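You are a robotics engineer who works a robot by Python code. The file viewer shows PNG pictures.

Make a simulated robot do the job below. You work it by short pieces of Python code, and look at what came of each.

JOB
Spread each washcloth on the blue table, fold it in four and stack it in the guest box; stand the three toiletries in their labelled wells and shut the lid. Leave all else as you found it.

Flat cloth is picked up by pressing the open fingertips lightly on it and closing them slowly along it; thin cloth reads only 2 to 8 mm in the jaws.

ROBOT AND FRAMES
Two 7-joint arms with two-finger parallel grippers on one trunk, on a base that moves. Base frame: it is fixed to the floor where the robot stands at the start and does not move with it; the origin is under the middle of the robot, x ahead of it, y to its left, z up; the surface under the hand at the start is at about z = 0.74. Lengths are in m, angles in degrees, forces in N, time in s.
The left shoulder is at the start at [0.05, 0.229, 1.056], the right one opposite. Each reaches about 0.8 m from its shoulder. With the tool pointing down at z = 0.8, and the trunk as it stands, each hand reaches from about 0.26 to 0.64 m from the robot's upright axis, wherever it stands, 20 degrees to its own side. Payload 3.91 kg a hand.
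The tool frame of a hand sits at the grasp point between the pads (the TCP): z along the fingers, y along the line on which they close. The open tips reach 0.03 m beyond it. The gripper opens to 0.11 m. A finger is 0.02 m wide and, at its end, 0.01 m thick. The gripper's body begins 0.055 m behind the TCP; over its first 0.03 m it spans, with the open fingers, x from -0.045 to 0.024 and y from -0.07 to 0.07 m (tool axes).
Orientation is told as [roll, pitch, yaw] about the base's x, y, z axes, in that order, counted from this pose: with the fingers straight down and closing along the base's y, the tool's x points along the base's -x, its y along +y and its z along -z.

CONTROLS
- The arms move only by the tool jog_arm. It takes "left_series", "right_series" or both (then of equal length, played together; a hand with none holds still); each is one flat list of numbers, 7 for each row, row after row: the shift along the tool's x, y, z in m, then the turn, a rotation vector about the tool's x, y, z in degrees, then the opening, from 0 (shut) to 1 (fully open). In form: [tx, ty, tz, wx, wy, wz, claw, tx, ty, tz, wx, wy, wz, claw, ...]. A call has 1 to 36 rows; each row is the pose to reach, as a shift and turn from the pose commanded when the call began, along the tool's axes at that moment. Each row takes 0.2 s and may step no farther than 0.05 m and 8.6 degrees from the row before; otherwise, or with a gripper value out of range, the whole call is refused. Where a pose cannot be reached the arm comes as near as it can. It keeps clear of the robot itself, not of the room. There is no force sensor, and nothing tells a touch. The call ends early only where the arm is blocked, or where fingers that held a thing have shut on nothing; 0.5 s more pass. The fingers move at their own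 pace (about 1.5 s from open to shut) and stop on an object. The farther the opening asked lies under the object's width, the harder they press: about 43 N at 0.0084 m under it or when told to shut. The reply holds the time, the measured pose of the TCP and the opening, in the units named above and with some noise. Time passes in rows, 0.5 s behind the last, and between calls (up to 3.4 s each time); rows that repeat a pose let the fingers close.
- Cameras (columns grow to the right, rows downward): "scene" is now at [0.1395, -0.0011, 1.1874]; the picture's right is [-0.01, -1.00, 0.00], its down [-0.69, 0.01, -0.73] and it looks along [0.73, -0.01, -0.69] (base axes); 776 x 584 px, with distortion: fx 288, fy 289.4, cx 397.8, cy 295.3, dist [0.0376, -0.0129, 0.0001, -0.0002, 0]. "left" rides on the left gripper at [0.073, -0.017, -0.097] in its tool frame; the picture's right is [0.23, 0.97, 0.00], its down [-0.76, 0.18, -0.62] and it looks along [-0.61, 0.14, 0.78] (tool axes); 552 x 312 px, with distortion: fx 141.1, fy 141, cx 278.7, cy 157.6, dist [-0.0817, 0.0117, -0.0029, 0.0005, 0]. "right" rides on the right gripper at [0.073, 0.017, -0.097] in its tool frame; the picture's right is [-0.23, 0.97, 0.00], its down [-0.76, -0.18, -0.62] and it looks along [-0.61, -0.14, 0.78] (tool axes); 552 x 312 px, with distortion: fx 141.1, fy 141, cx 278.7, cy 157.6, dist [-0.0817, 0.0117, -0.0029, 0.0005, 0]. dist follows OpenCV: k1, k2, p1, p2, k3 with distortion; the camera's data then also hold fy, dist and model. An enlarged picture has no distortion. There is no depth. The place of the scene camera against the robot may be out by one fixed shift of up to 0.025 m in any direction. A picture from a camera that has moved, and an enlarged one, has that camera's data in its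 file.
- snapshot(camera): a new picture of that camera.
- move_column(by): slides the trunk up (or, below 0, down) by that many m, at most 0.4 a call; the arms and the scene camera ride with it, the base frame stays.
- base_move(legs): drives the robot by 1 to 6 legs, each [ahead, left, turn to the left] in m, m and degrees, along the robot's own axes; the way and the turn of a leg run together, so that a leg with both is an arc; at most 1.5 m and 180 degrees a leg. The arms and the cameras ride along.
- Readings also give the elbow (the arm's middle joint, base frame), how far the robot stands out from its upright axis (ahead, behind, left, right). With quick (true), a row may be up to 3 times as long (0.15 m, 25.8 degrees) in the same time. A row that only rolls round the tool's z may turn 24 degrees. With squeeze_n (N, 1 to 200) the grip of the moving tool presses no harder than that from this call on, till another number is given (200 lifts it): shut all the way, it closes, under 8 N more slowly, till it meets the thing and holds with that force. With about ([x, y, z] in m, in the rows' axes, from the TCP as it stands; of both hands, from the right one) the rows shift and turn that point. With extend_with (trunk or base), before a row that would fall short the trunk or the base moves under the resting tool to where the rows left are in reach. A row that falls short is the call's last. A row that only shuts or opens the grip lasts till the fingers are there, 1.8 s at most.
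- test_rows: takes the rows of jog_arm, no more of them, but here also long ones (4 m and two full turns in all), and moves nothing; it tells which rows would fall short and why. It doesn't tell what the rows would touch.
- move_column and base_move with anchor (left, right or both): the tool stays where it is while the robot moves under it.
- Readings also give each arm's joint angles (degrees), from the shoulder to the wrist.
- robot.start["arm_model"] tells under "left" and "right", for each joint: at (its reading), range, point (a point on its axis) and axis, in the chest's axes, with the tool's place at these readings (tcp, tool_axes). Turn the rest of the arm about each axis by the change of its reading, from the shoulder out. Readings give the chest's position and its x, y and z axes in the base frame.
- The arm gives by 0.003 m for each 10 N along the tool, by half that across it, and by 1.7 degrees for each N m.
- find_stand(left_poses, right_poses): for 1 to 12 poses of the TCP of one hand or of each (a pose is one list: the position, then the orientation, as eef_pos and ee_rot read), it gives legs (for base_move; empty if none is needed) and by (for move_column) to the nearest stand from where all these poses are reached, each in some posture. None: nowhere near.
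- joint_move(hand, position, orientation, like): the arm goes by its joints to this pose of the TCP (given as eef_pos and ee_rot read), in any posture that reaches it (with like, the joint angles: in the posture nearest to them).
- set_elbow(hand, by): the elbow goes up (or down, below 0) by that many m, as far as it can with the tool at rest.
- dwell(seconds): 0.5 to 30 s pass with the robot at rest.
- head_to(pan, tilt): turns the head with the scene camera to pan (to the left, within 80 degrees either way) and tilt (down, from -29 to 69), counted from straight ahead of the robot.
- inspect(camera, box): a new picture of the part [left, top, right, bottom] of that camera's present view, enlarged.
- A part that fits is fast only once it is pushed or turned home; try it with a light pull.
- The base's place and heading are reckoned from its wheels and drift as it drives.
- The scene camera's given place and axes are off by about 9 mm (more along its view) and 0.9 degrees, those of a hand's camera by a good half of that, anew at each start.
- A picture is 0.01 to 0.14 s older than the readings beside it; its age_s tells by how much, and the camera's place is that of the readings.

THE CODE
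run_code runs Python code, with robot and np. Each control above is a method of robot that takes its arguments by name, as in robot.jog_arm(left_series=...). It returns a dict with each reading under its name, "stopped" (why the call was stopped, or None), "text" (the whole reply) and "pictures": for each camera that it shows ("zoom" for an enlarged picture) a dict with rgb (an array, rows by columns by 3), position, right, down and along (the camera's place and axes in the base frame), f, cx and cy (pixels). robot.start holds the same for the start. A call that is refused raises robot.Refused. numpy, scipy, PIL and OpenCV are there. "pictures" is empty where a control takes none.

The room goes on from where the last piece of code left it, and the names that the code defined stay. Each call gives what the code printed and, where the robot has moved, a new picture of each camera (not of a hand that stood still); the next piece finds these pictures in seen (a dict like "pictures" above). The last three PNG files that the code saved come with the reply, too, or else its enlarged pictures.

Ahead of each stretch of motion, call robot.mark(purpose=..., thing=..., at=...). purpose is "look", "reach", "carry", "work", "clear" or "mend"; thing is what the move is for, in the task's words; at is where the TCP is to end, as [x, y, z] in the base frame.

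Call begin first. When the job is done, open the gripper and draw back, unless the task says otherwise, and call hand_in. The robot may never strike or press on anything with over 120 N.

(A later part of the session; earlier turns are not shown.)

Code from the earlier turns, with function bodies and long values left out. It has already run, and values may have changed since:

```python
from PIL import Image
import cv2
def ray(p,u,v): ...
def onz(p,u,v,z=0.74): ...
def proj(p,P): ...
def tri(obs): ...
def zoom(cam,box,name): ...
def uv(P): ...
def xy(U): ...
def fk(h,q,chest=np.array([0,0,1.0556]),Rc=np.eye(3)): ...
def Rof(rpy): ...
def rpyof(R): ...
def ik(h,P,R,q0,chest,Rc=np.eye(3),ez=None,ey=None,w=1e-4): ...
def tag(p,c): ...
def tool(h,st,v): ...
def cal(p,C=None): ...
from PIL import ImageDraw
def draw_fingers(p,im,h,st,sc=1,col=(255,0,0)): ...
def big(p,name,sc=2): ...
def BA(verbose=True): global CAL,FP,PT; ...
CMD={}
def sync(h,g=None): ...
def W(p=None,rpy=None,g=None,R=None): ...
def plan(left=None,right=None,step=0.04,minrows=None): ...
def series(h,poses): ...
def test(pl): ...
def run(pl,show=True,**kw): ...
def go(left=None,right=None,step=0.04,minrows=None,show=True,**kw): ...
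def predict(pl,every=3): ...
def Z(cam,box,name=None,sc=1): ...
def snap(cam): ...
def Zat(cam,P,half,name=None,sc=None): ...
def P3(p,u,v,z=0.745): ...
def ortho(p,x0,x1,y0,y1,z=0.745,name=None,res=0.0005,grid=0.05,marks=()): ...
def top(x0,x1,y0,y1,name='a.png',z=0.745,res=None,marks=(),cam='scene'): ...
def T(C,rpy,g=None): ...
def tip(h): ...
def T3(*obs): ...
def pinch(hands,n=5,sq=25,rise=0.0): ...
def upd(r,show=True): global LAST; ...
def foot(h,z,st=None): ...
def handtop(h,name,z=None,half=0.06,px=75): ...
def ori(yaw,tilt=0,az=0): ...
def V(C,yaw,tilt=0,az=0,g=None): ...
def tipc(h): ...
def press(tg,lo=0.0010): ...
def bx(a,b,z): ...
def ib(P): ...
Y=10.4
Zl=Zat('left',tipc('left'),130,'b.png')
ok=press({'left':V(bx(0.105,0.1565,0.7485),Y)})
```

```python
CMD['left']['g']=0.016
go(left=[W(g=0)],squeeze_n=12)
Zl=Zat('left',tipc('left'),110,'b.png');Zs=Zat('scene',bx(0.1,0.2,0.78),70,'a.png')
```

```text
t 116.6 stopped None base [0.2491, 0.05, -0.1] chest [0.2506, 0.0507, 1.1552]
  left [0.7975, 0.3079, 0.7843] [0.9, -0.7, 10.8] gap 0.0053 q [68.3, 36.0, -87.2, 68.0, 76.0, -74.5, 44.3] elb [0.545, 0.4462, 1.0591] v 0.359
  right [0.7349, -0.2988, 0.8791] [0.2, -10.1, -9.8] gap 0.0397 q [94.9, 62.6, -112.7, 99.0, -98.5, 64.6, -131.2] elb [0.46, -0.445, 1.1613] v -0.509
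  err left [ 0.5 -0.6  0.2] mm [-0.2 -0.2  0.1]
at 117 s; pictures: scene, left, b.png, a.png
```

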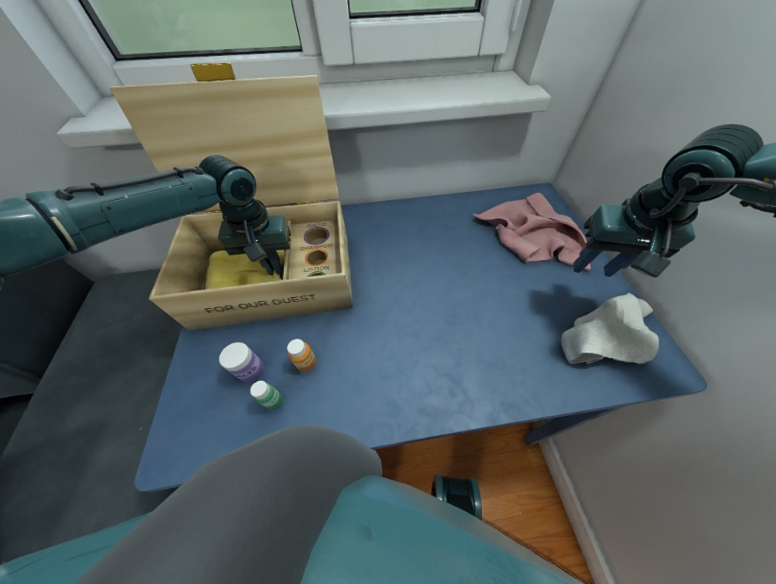

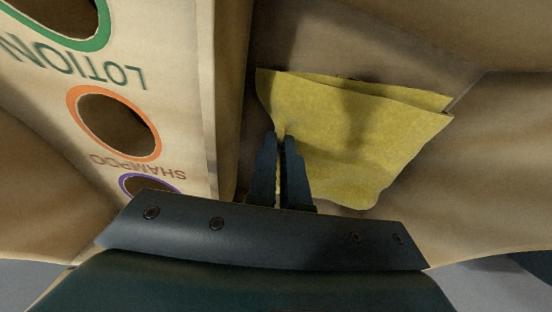

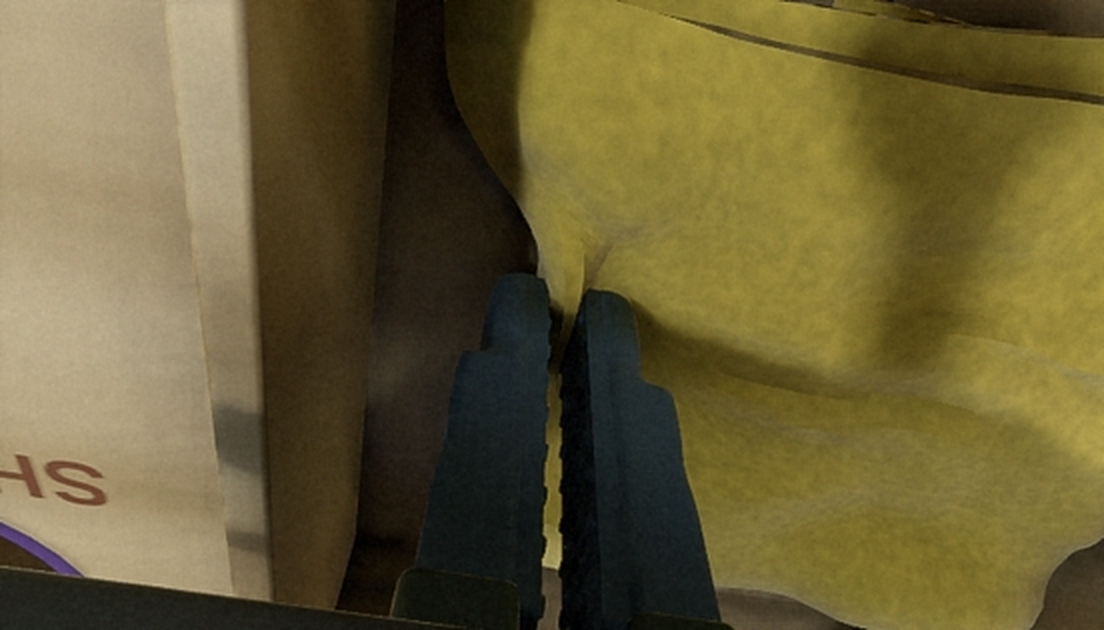

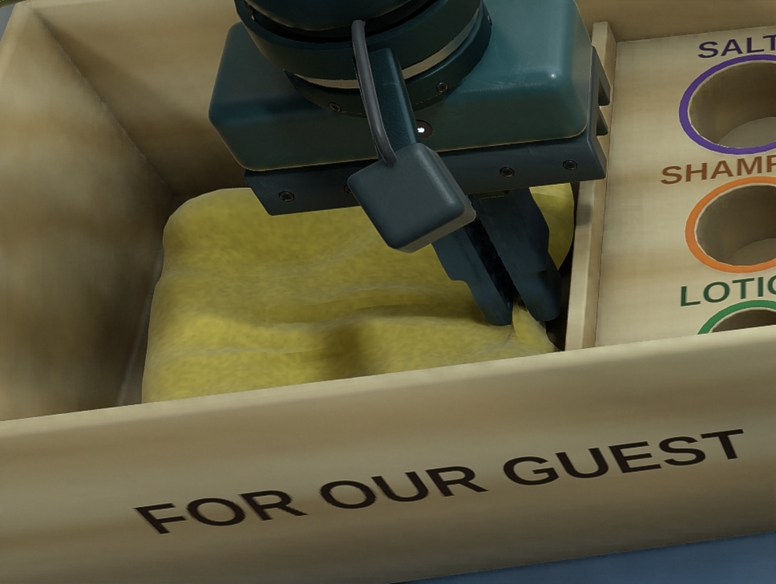

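```python
go(left=[V(bx(0.105,0.168,0.785),Y),V(bx(0.105,0.195,0.82),Y)],step=0.015)
Zl=Zat('left',tipc('left')-[0,0,0.03],110,'b.png');Zs=Zat('scene',bx(0.1,0.2,0.78),70,'a.png')
```

```text
t 118.2 stopped None base [0.2491, 0.05, -0.1] chest [0.2507, 0.0509, 1.1553]
  left [0.7884, 0.3442, 0.8486] [-0.4, -0.1, 10.5] gap 0.0051 q [72.5, 44.5, -83.5, 76.0, 79.5, -81.1, 42.0] elb [0.5249, 0.483, 1.087] v 0.398
  right [0.7351, -0.2987, 0.8789] [0.1, -10.1, -9.8] gap 0.0397 q [94.9, 62.6, -112.7, 99.0, -98.5, 64.6, -131.2] elb [0.46, -0.445, 1.1613] v -0.509
  err left [ 0.2  0.5 -1.4] mm [-0.4 -0.2  0.1]
at 118 s; pictures: scene, left, b.png, a.png
```

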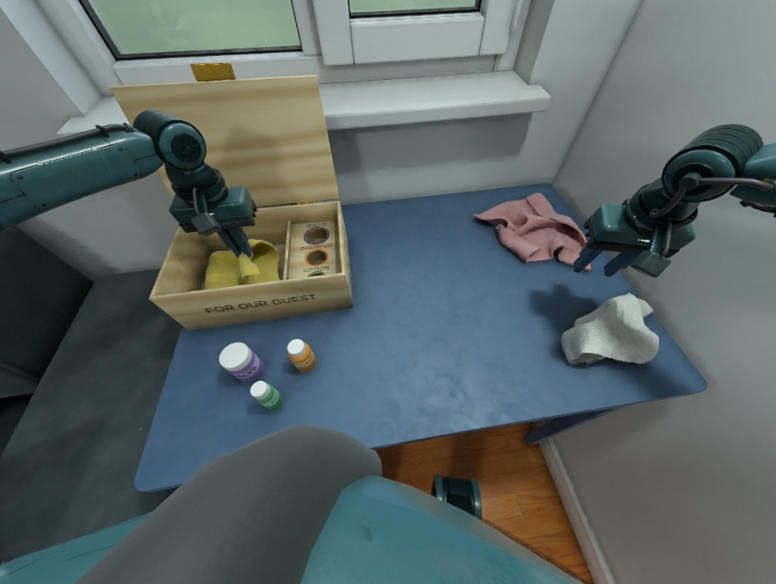

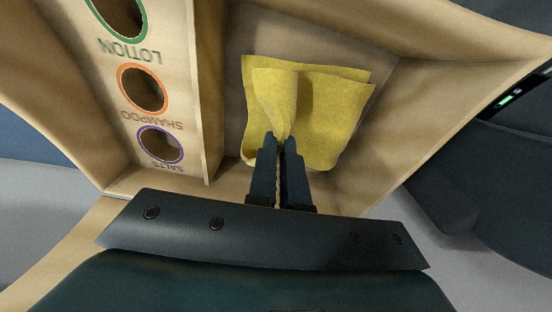

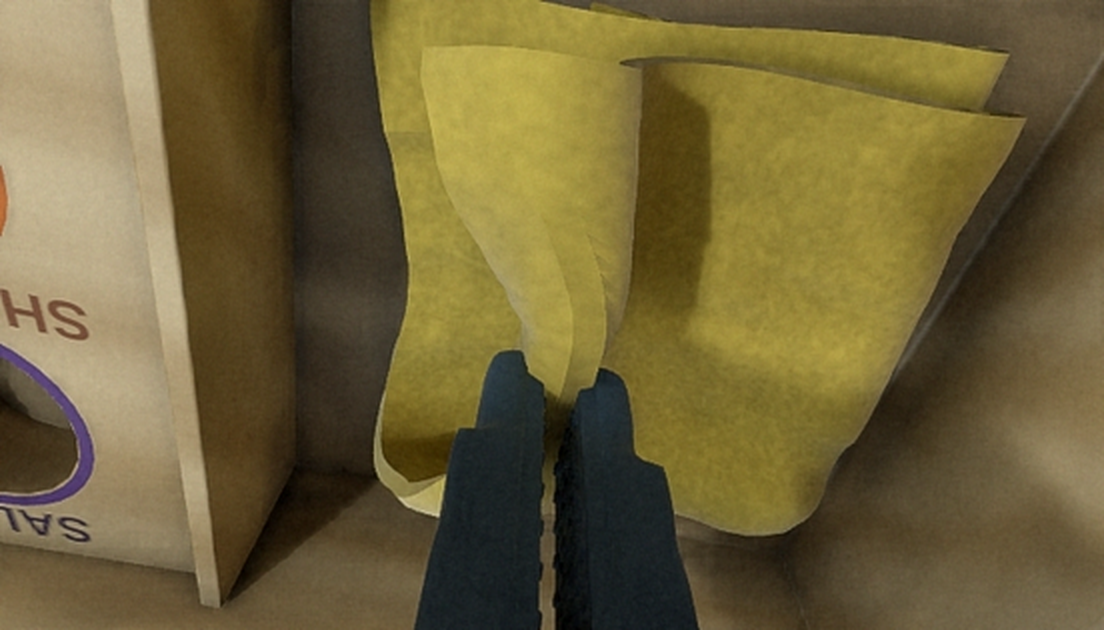

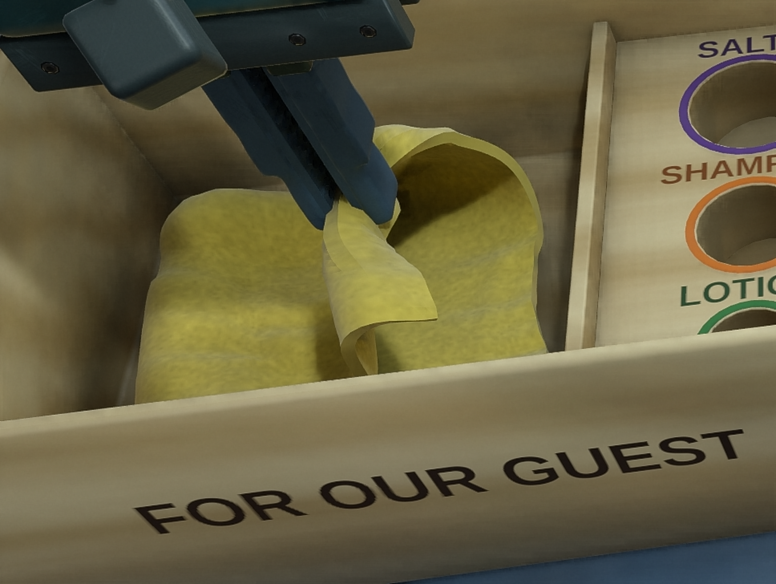

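```python
def orthob(p,a0,a1,b0,b1,z,name,res=0.00025,grid=0.02):
    As=np.arange(a1,a0,-res);Bs=np.arange(b1,b0,-res);B,A=np.meshgrid(Bs,As)
    P=bx(A.ravel(),B.ravel(),np.full(A.size,z)).T
    m=proj(cal(p),P).astype(np.float32)
    a=cv2.remap(np.ascontiguousarray(p['rgb']),m[:,0].reshape(A.shape),m[:,1].reshape(A.shape),cv2.INTER_CUBIC)
    a=np.clip(255*(a/255.)**0.7,0,255).astype(np.uint8)
    im=Image.fromarray(a).convert('RGBA');ov=Image.new('RGBA',im.size);d=ImageDraw.Draw(ov)
    for x in np.arange(np.ceil(a0/grid)*grid,a1,grid): r=(a1-x)/res;d.line([(0,r),(im.width,r)],fill=(255,255,255,70));d.text((2,r-11),'%.2f'%x,fill=(255,255,0,255))
    for y in np.arange(np.ceil(b0/grid)*grid,b1,grid): c=(b1-y)/res;d.line([(c,0),(c,im.height)],fill=(255,255,255,70));d.text((c+2,2),'%.2f'%y,fill=(255,255,0,255))
    Image.alpha_composite(im,ov).convert('RGB').save(name)
Zl=Z('left',[215,35,405,185],'b.png',2);orthob(Zl,0,0.21,0.10,0.33,0.756,'a.png')
Zl2=Z('left',[230,35,390,105],'c.png',2)
```

```text
at 118 s; pictures: b.png, a.png, c.png
```

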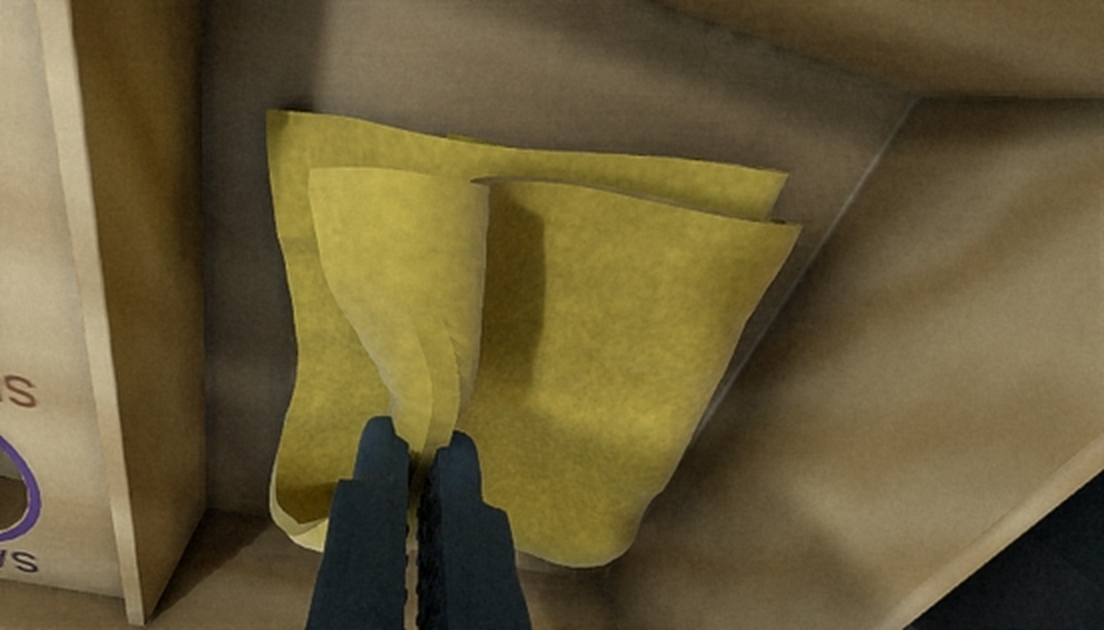

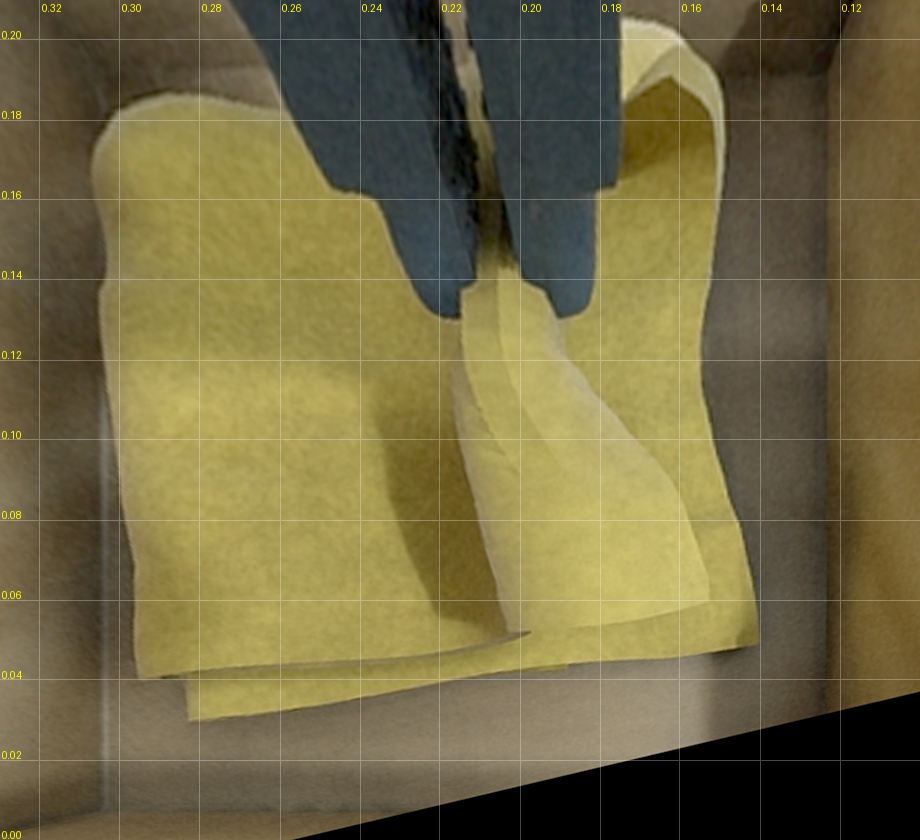

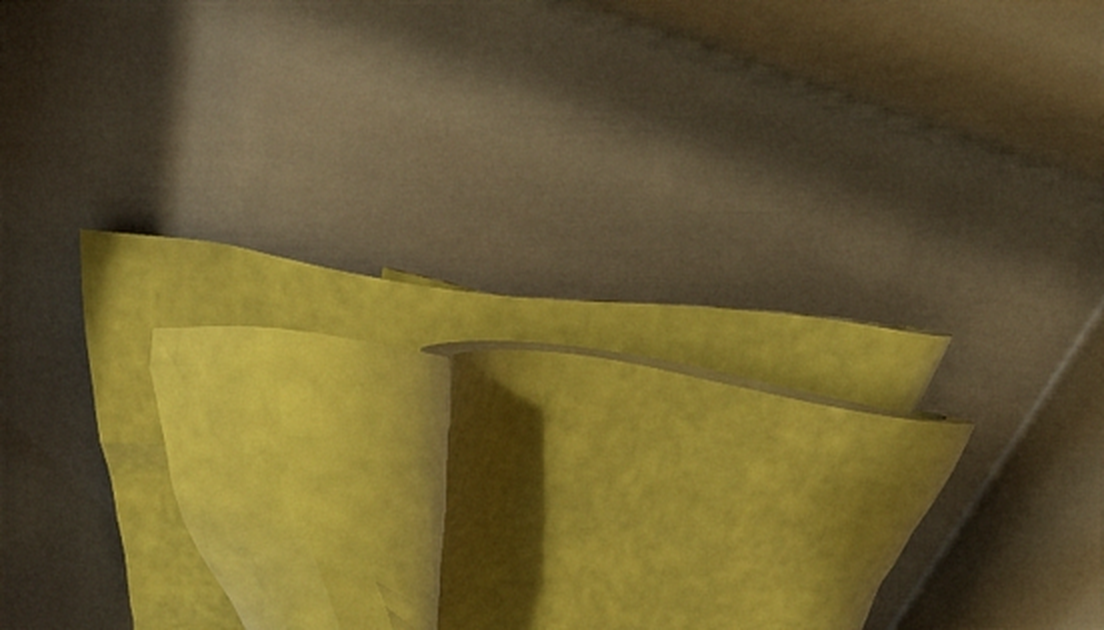

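```python
go(left=[V(bx(0.104,0.18,0.787),Y),V(bx(0.103,0.168,0.762),Y)],step=0.015,show=False)
robot.mark(purpose='clear',thing='folded yellow washcloth',at=list(bx(0.08,0.19,0.91)))
go(left=[V(bx(0.103,0.160,0.763),Y,g=0.03),V(bx(0.103,0.162,0.81),Y),V(bx(0.08,0.18,0.875),Y)],minrows=[3,2,2],step=0.03)
Zl=Zat('left',bx(0.1,0.22,0.76),95,'b.png');orthob(Zl,0,0.21,0.10,0.33,0.758,'a.png');Zs=Zat('scene',bx(0.1,0.2,0.78),70,'c.png')
```

```text
t 121.8 stopped None base [0.2491, 0.05, -0.1] chest [0.2509, 0.0508, 1.1547]
  left [0.7663, 0.3249, 0.9039] [-0.4, -0.1, 10.5] gap 0.0301 q [77.9, 47.9, -83.2, 86.7, 82.2, -87.0, 48.9] elb [0.5189, 0.4971, 1.1099] v 0.413
  right [0.7352, -0.2988, 0.8789] [0.1, -10.1, -9.8] gap 0.0397 q [95.0, 62.7, -112.6, 99.0, -98.5, 64.7, -131.2] elb [0.4601, -0.4451, 1.161] v -0.510
  err left [ 0.   0.5 -1.1] mm [-0.4 -0.2  0.1]
at 122 s; pictures: scene, left, b.png, a.png, c.png
```

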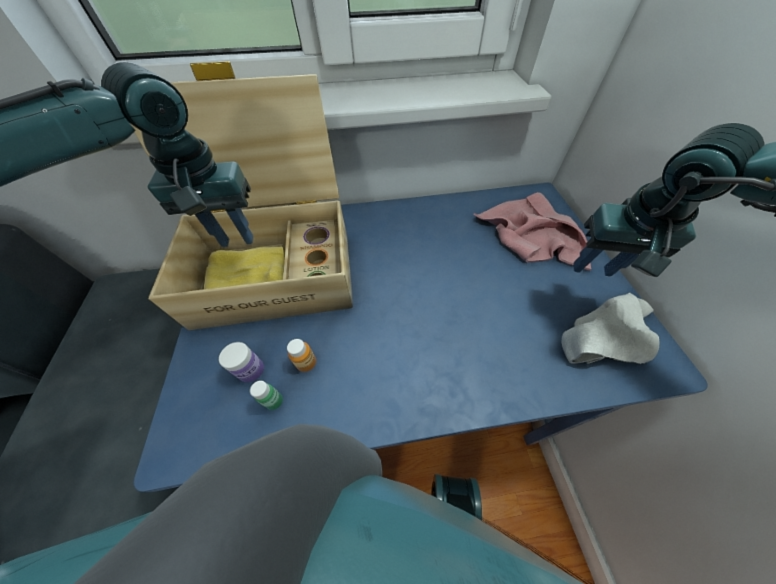

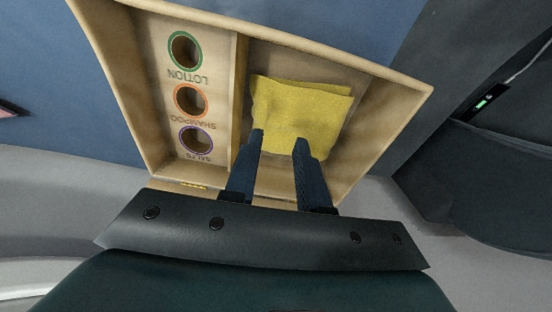

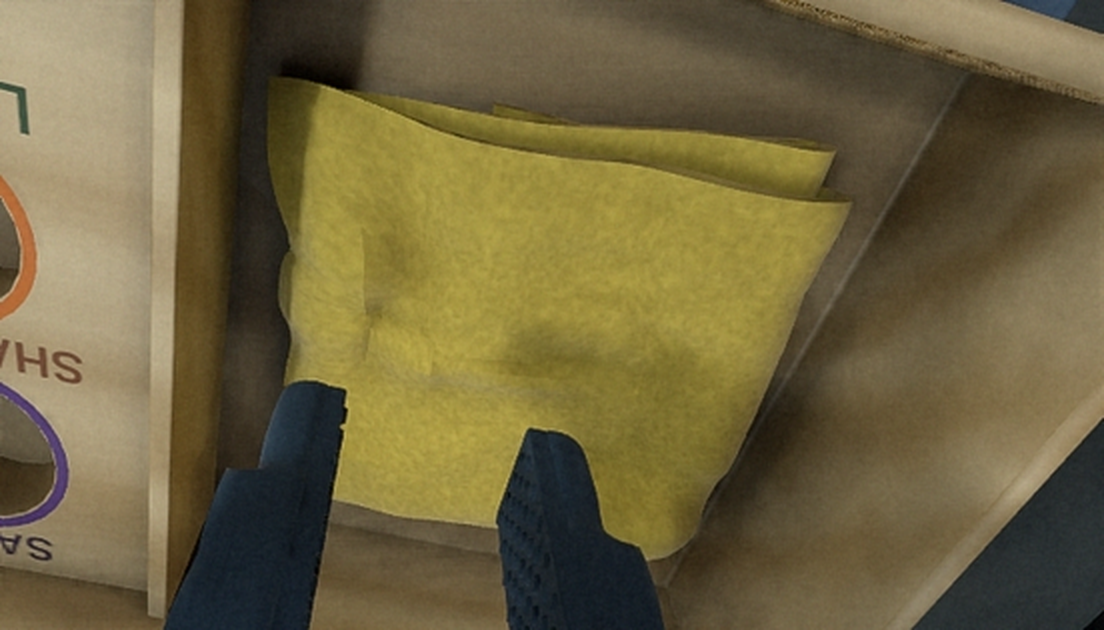

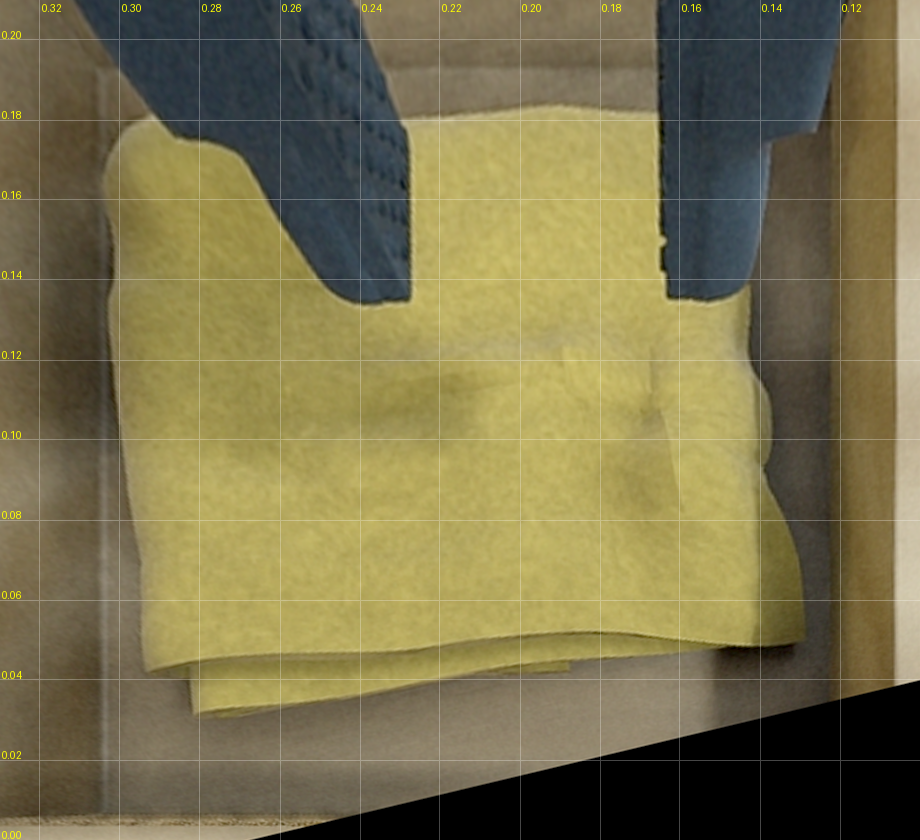

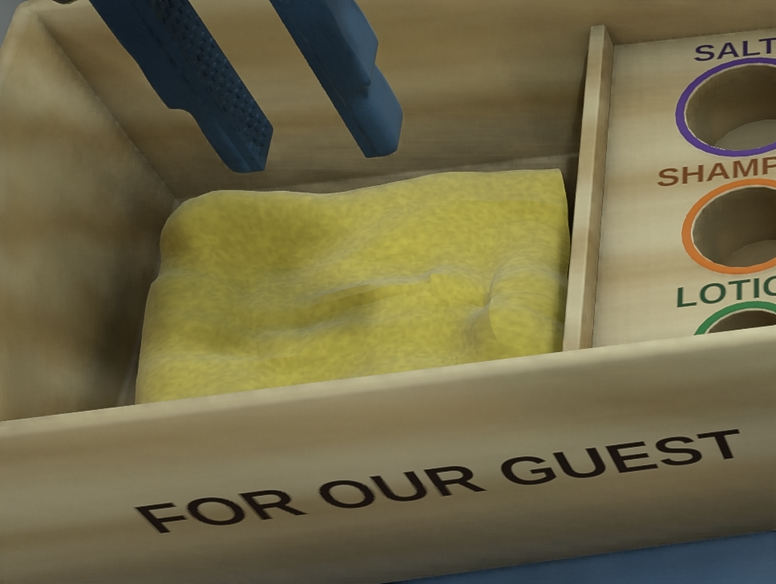

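```python
robot.mark(purpose='mend',thing='folded yellow washcloth: slide it off the wall to grip its spine',at=list(bx(0.108,0.203,0.786)))
go(left=[V(bx(0.105,0.235,0.81),Y),V(bx(0.108,0.24,0.775),Y)],step=[0.035,0.02],show=False)
ok=press({'left':V(bx(0.108,0.24,0.7558),Y)})
if ok: go(left=[W(CMD['left']['p']+bx(0,-0.036,0)-bx(0,0,0))],step=0.009)
Zl=Zat('left',bx(0.1,0.2,0.76),130,'b.png');orthob(Zl,0,0.21,0.10,0.33,0.758,'a.png');Zs=Zat('scene',bx(0.1,0.2,0.78),70,'c.png')
```

```text
{'left': (2.0, array([0.7834, 0.3883, 0.7578]))}
t 125.1 stopped None base [0.2491, 0.05, -0.1] chest [0.2501, 0.051, 1.1551]
  left [0.7897, 0.3558, 0.7871] [0.2, 0.0, 10.7] gap 0.0302 q [67.9, 41.8, -86.3, 68.5, 78.3, -73.9, 38.5] elb [0.5269, 0.4722, 1.0641] v 0.387
  right [0.7347, -0.2987, 0.879] [0.1, -10.2, -9.8] gap 0.0397 q [94.9, 62.6, -112.7, 99.0, -98.5, 64.6, -131.2] elb [0.4601, -0.4451, 1.161] v -0.510
  err left [0.2 2.8 1.3] mm [0.2 0.  0.3]
at 125 s; pictures: scene, left, b.png, a.png, c.png
```

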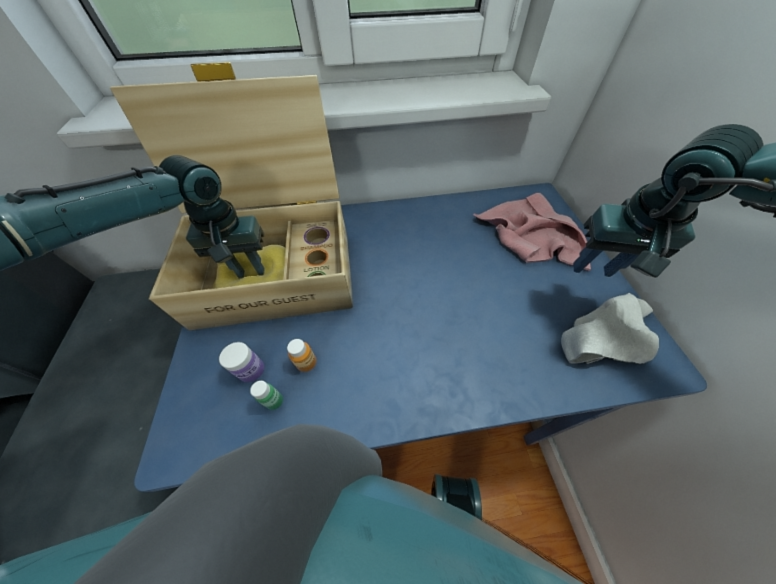

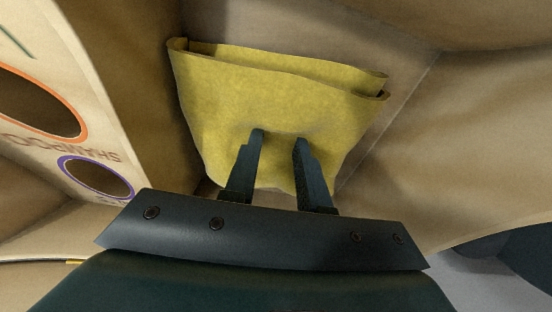

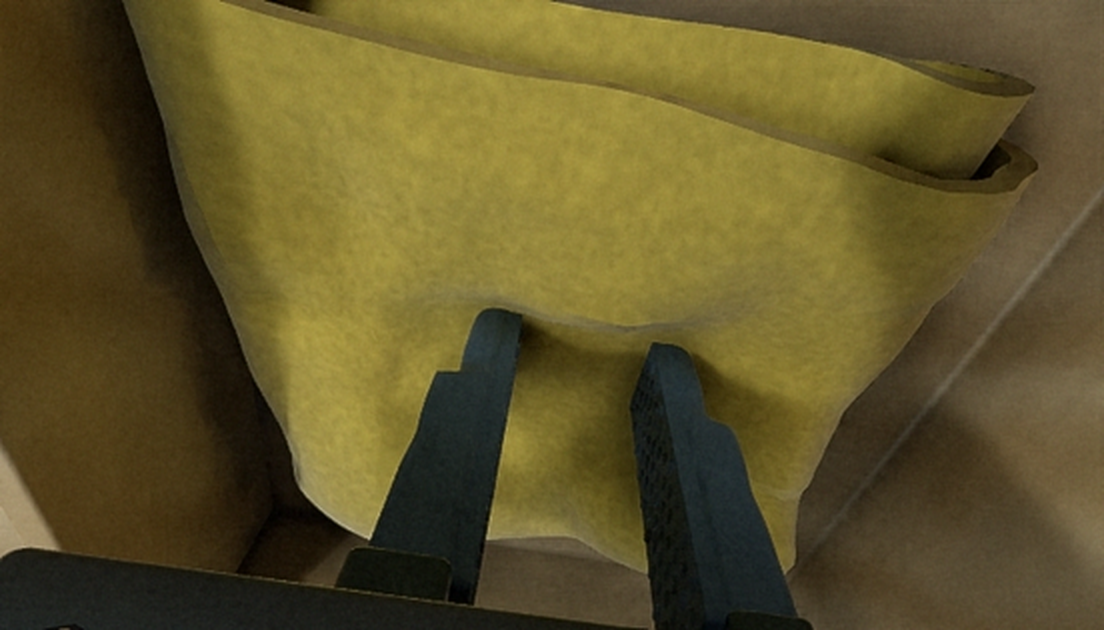

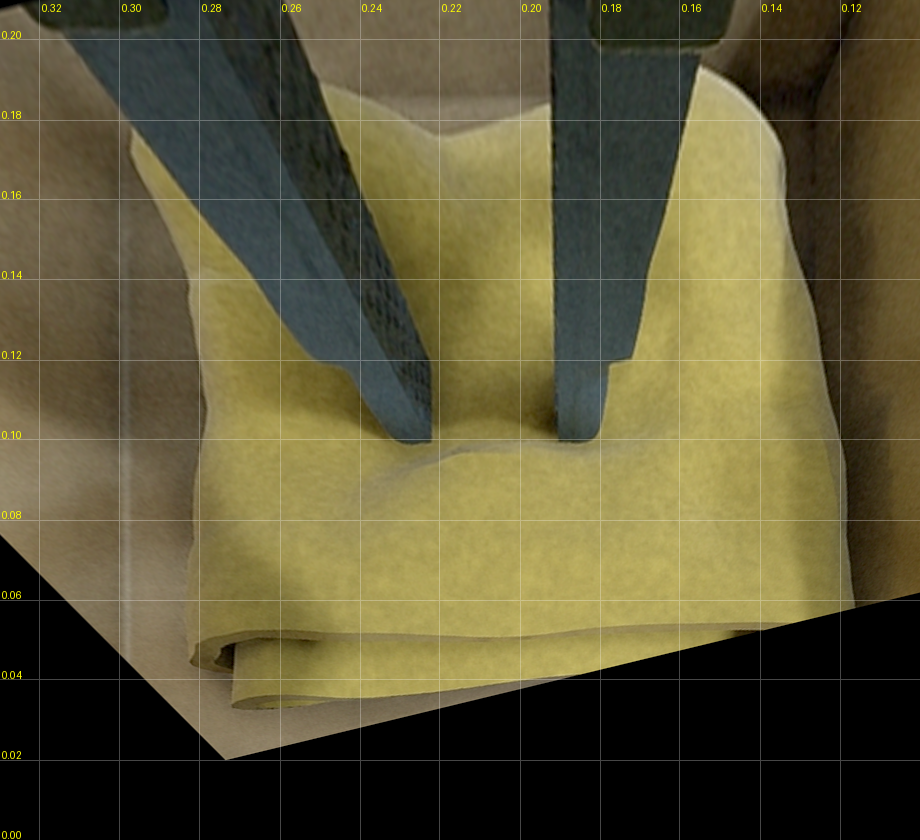

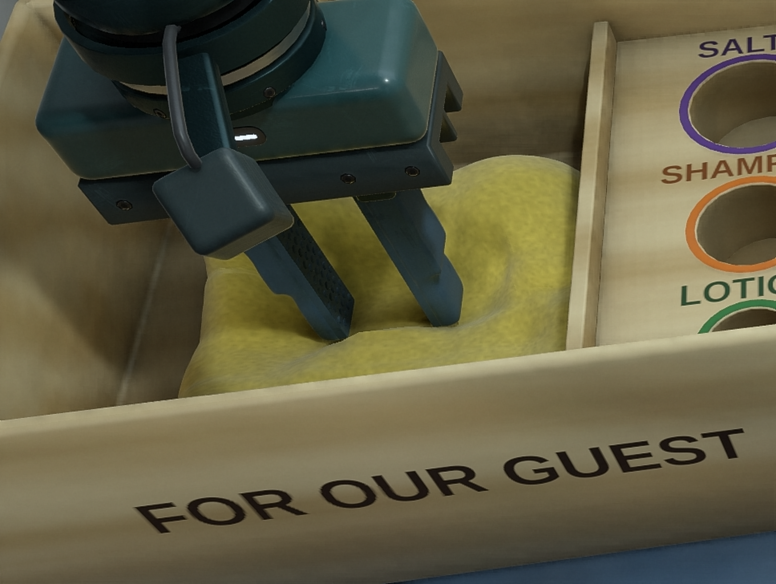

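```python
robot.mark(purpose='mend',thing='folded yellow washcloth: stroke the top half back to even the layers',at=list(bx(0.108,0.249,0.786)))
go(left=[W(CMD['left']['p']+bx(0,0.046,0)-bx(0,0,0))],step=0.009)
print(ib(tipc('left')))
Zl=Z('left',[170,30,420,200],'b.png',2);orthob(Zl,0,0.21,0.10,0.33,0.758,'a.png');Zs=Zat('scene',bx(0.1,0.2,0.78),70,'c.png')
```

```text
t 126.5 stopped None base [0.2491, 0.05, -0.1] chest [0.2503, 0.05, 1.1552]
  left [0.7836, 0.3936, 0.7878] [-1.0, -0.2, 10.3] gap 0.0301 q [66.7, 46.3, -84.6, 68.4, 79.9, -72.7, 32.9] elb [0.5109, 0.491, 1.0661] v 0.408
  right [0.7348, -0.2994, 0.8788] [0.2, -10.2, -9.8] gap 0.0397 q [94.9, 62.7, -112.7, 99.0, -98.5, 64.6, -131.2] elb [0.4601, -0.4451, 1.161] v -0.510
  err left [ 2.4 -4.7  2. ] mm [-0.9 -0.4 -0.1]
[0.1096 0.2444 0.7578]
at 127 s; pictures: scene, left, b.png, a.png, c.png
```

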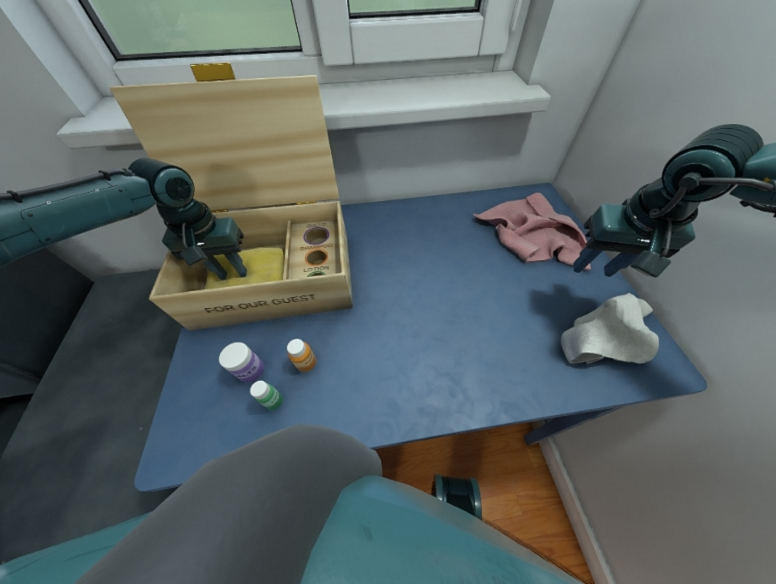

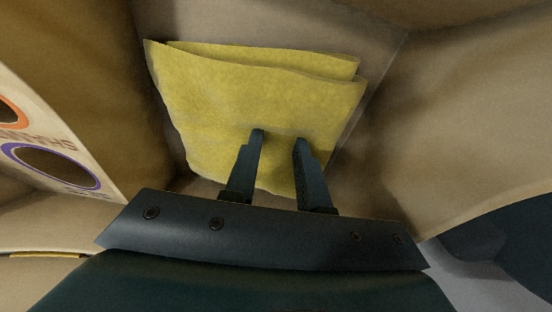

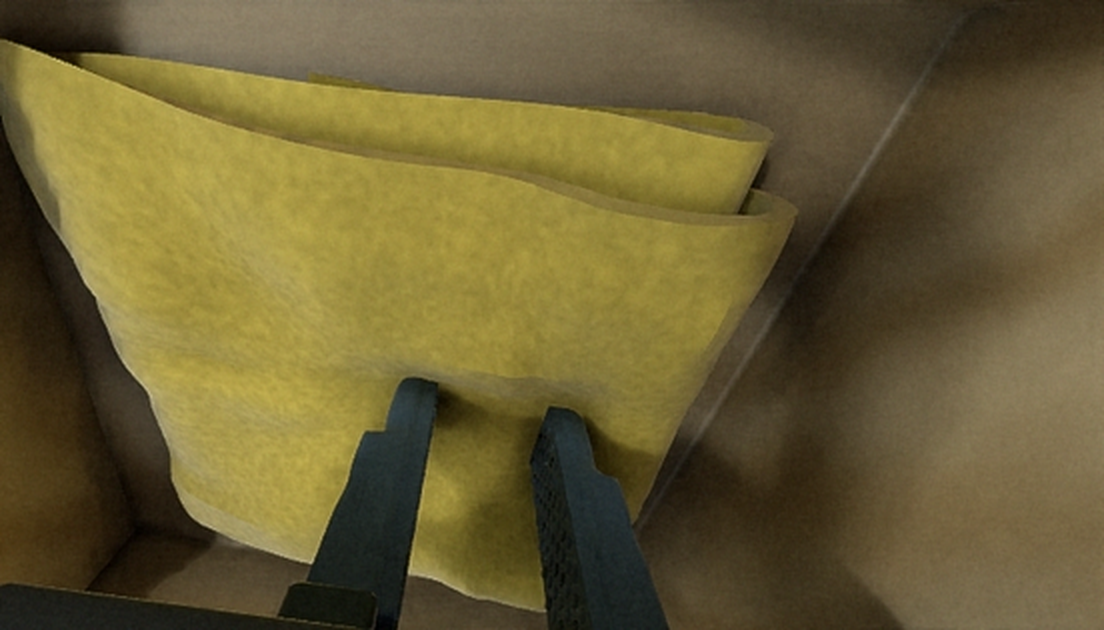

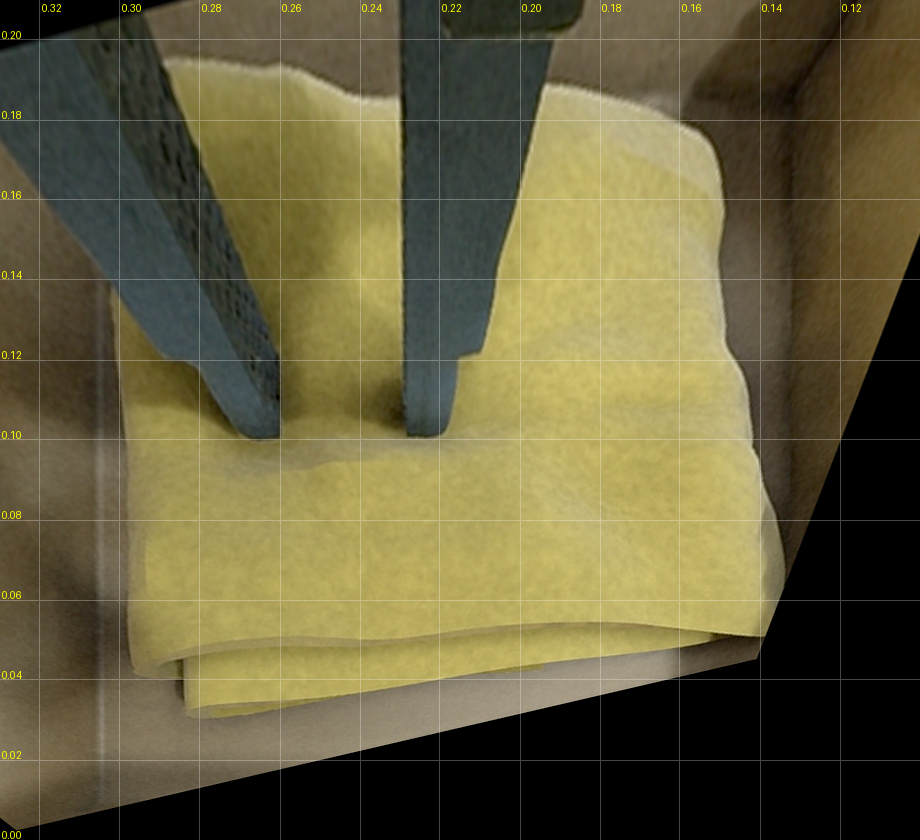

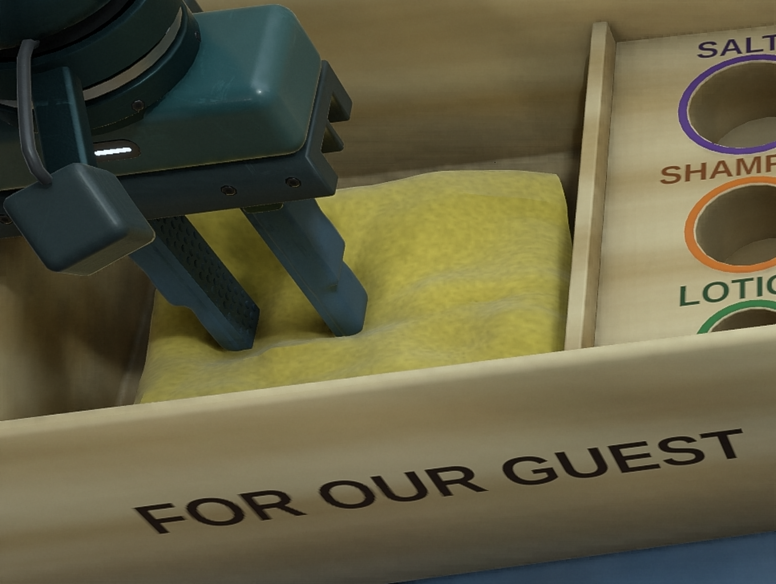

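```python
go(left=[V(bx(0.105,0.243,0.774),Y),V(bx(0.092,0.205,0.774),Y)],step=[0.01,0.02],show=False)
ok=press({'left':V(bx(0.09,0.203,0.7562),Y)},lo=0.0006)
if ok: go(left=[W(CMD['left']['p']+bx(0,0.034,0)-bx(0,0,0))],step=0.009)
print(ib(tipc('left')))
Zl=Z('left',[150,30,420,200],'b.png',2);orthob(Zl,0,0.21,0.10,0.33,0.758,'a.png');Zs=Zat('scene',bx(0.1,0.2,0.78),70,'c.png')
```

```text
{'left': (1.1, array([0.7729, 0.3493, 0.7573]))}
t 129.9 stopped None base [0.2491, 0.05, -0.1] chest [0.2506, 0.0499, 1.1552]
  left [0.7675, 0.3772, 0.7879] [-1.0, -0.1, 10.3] gap 0.0299 q [66.4, 48.0, -85.6, 74.7, 78.8, -72.5, 37.9] elb [0.505, 0.497, 1.0681] v 0.415
  right [0.7351, -0.2996, 0.8788] [0.2, -10.1, -9.8] gap 0.0397 q [94.9, 62.6, -112.7, 98.9, -98.6, 64.5, -131.2] elb [0.4601, -0.4451, 1.161] v -0.510
  err left [ 1.7 -5.1  1.7] mm [-1.  -0.3 -0.1]
[0.0908 0.2312 0.7579]
at 130 s; pictures: scene, left, b.png, a.png, c.png
```

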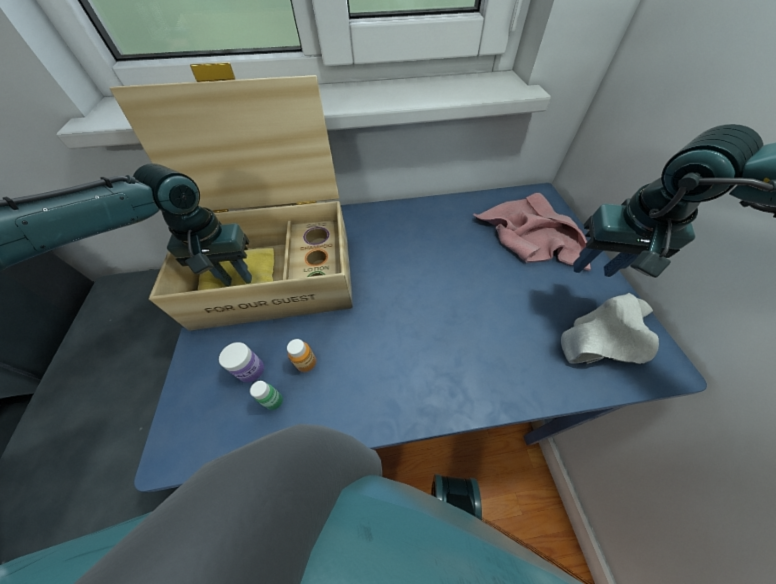

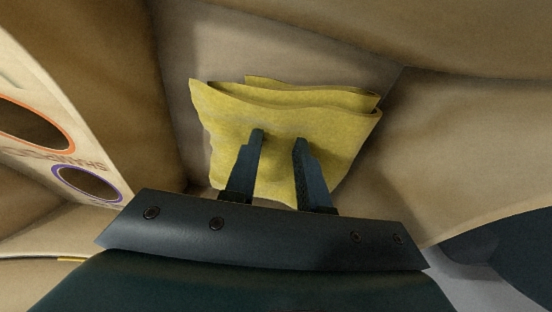

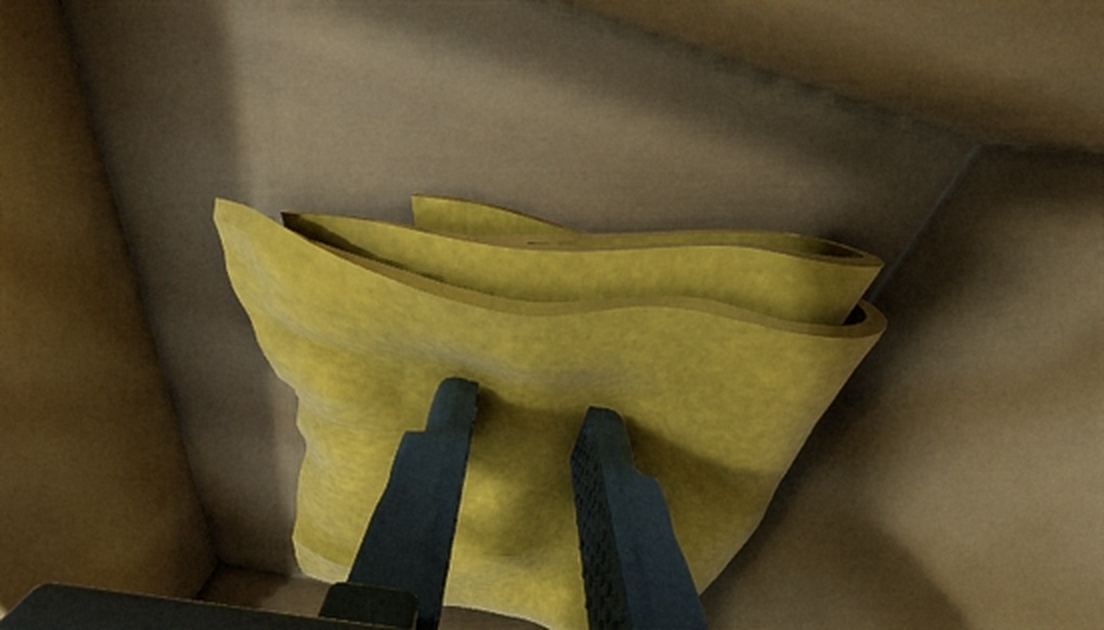

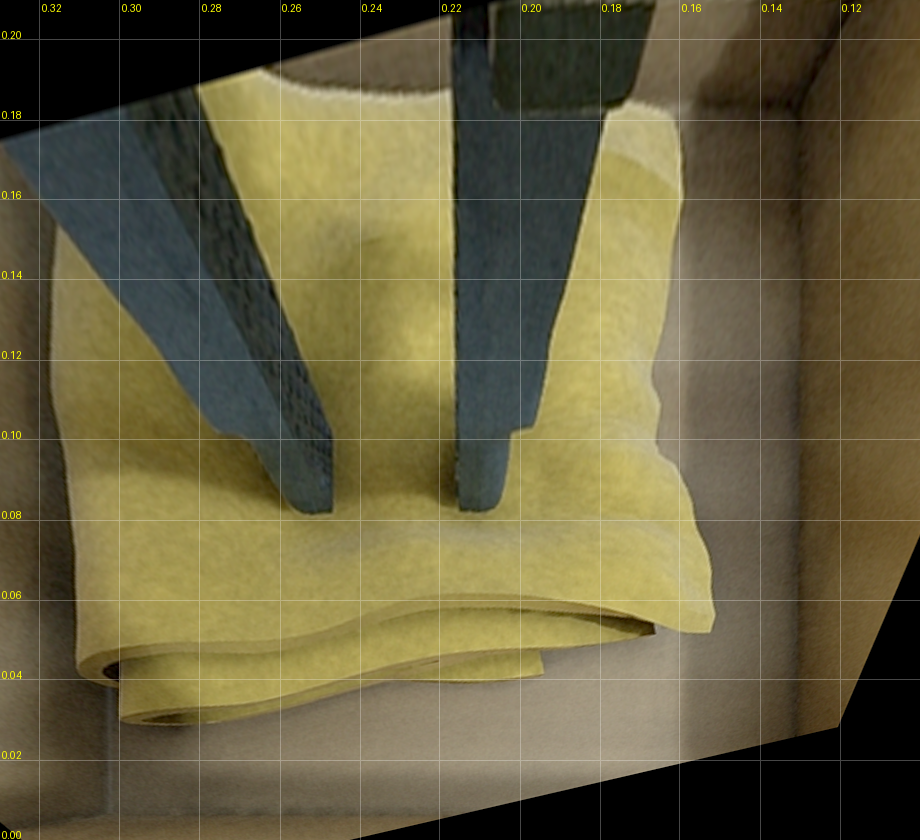

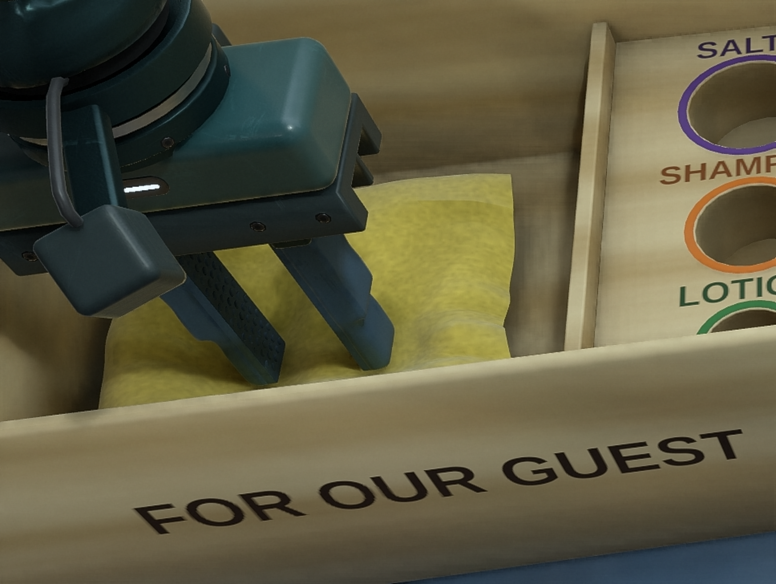

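```python
robot.mark(purpose='reach',thing='pink washcloth, free corner',at=[0.83,-0.37,0.78])
go(left=[V(bx(0.09,0.232,0.80),Y),V(bx(0.075,0.215,0.885),Y)],right=[V([0.80,-0.355,0.81],-10,18,-10,0.042),V([0.836,-0.372,0.778],-10,22,-10)],step=0.028)
Zl=Zat('left',bx(0.1,0.22,0.76),95);orthob(Zl,0,0.21,0.10,0.33,0.758,'a.png')
p=handtop('right','b.png',z=0.751,half=0.06,px=90);Zr=Zat('right',tipc('right'),90,'c.png')
```

```text
t 132.0 stopped None base [0.2491, 0.05, -0.1] chest [0.2509, 0.0507, 1.1556]
  left [0.7555, 0.3585, 0.913] [-0.3, 0.1, 10.5] gap 0.0301 q [77.8, 53.0, -81.9, 88.6, 82.9, -87.9, 45.6] elb [0.499, 0.5161, 1.115] v 0.435
  right [0.8261, -0.3699, 0.805] [0.2, -21.9, -9.7] gap 0.0427 q [81.8, 53.9, -111.2, 71.1, -99.4, 43.1, -144.6] elb [0.4959, -0.4169, 1.12] v -0.487
  err left [ 0.4  0.6 -2. ] mm [-0.3  0.   0.1]
  err right [ 1.2  0.1 -0.8] mm [0.2 0.1 0.4]
at 132 s; pictures: scene, right, left, a.png, b.png, c.png
```

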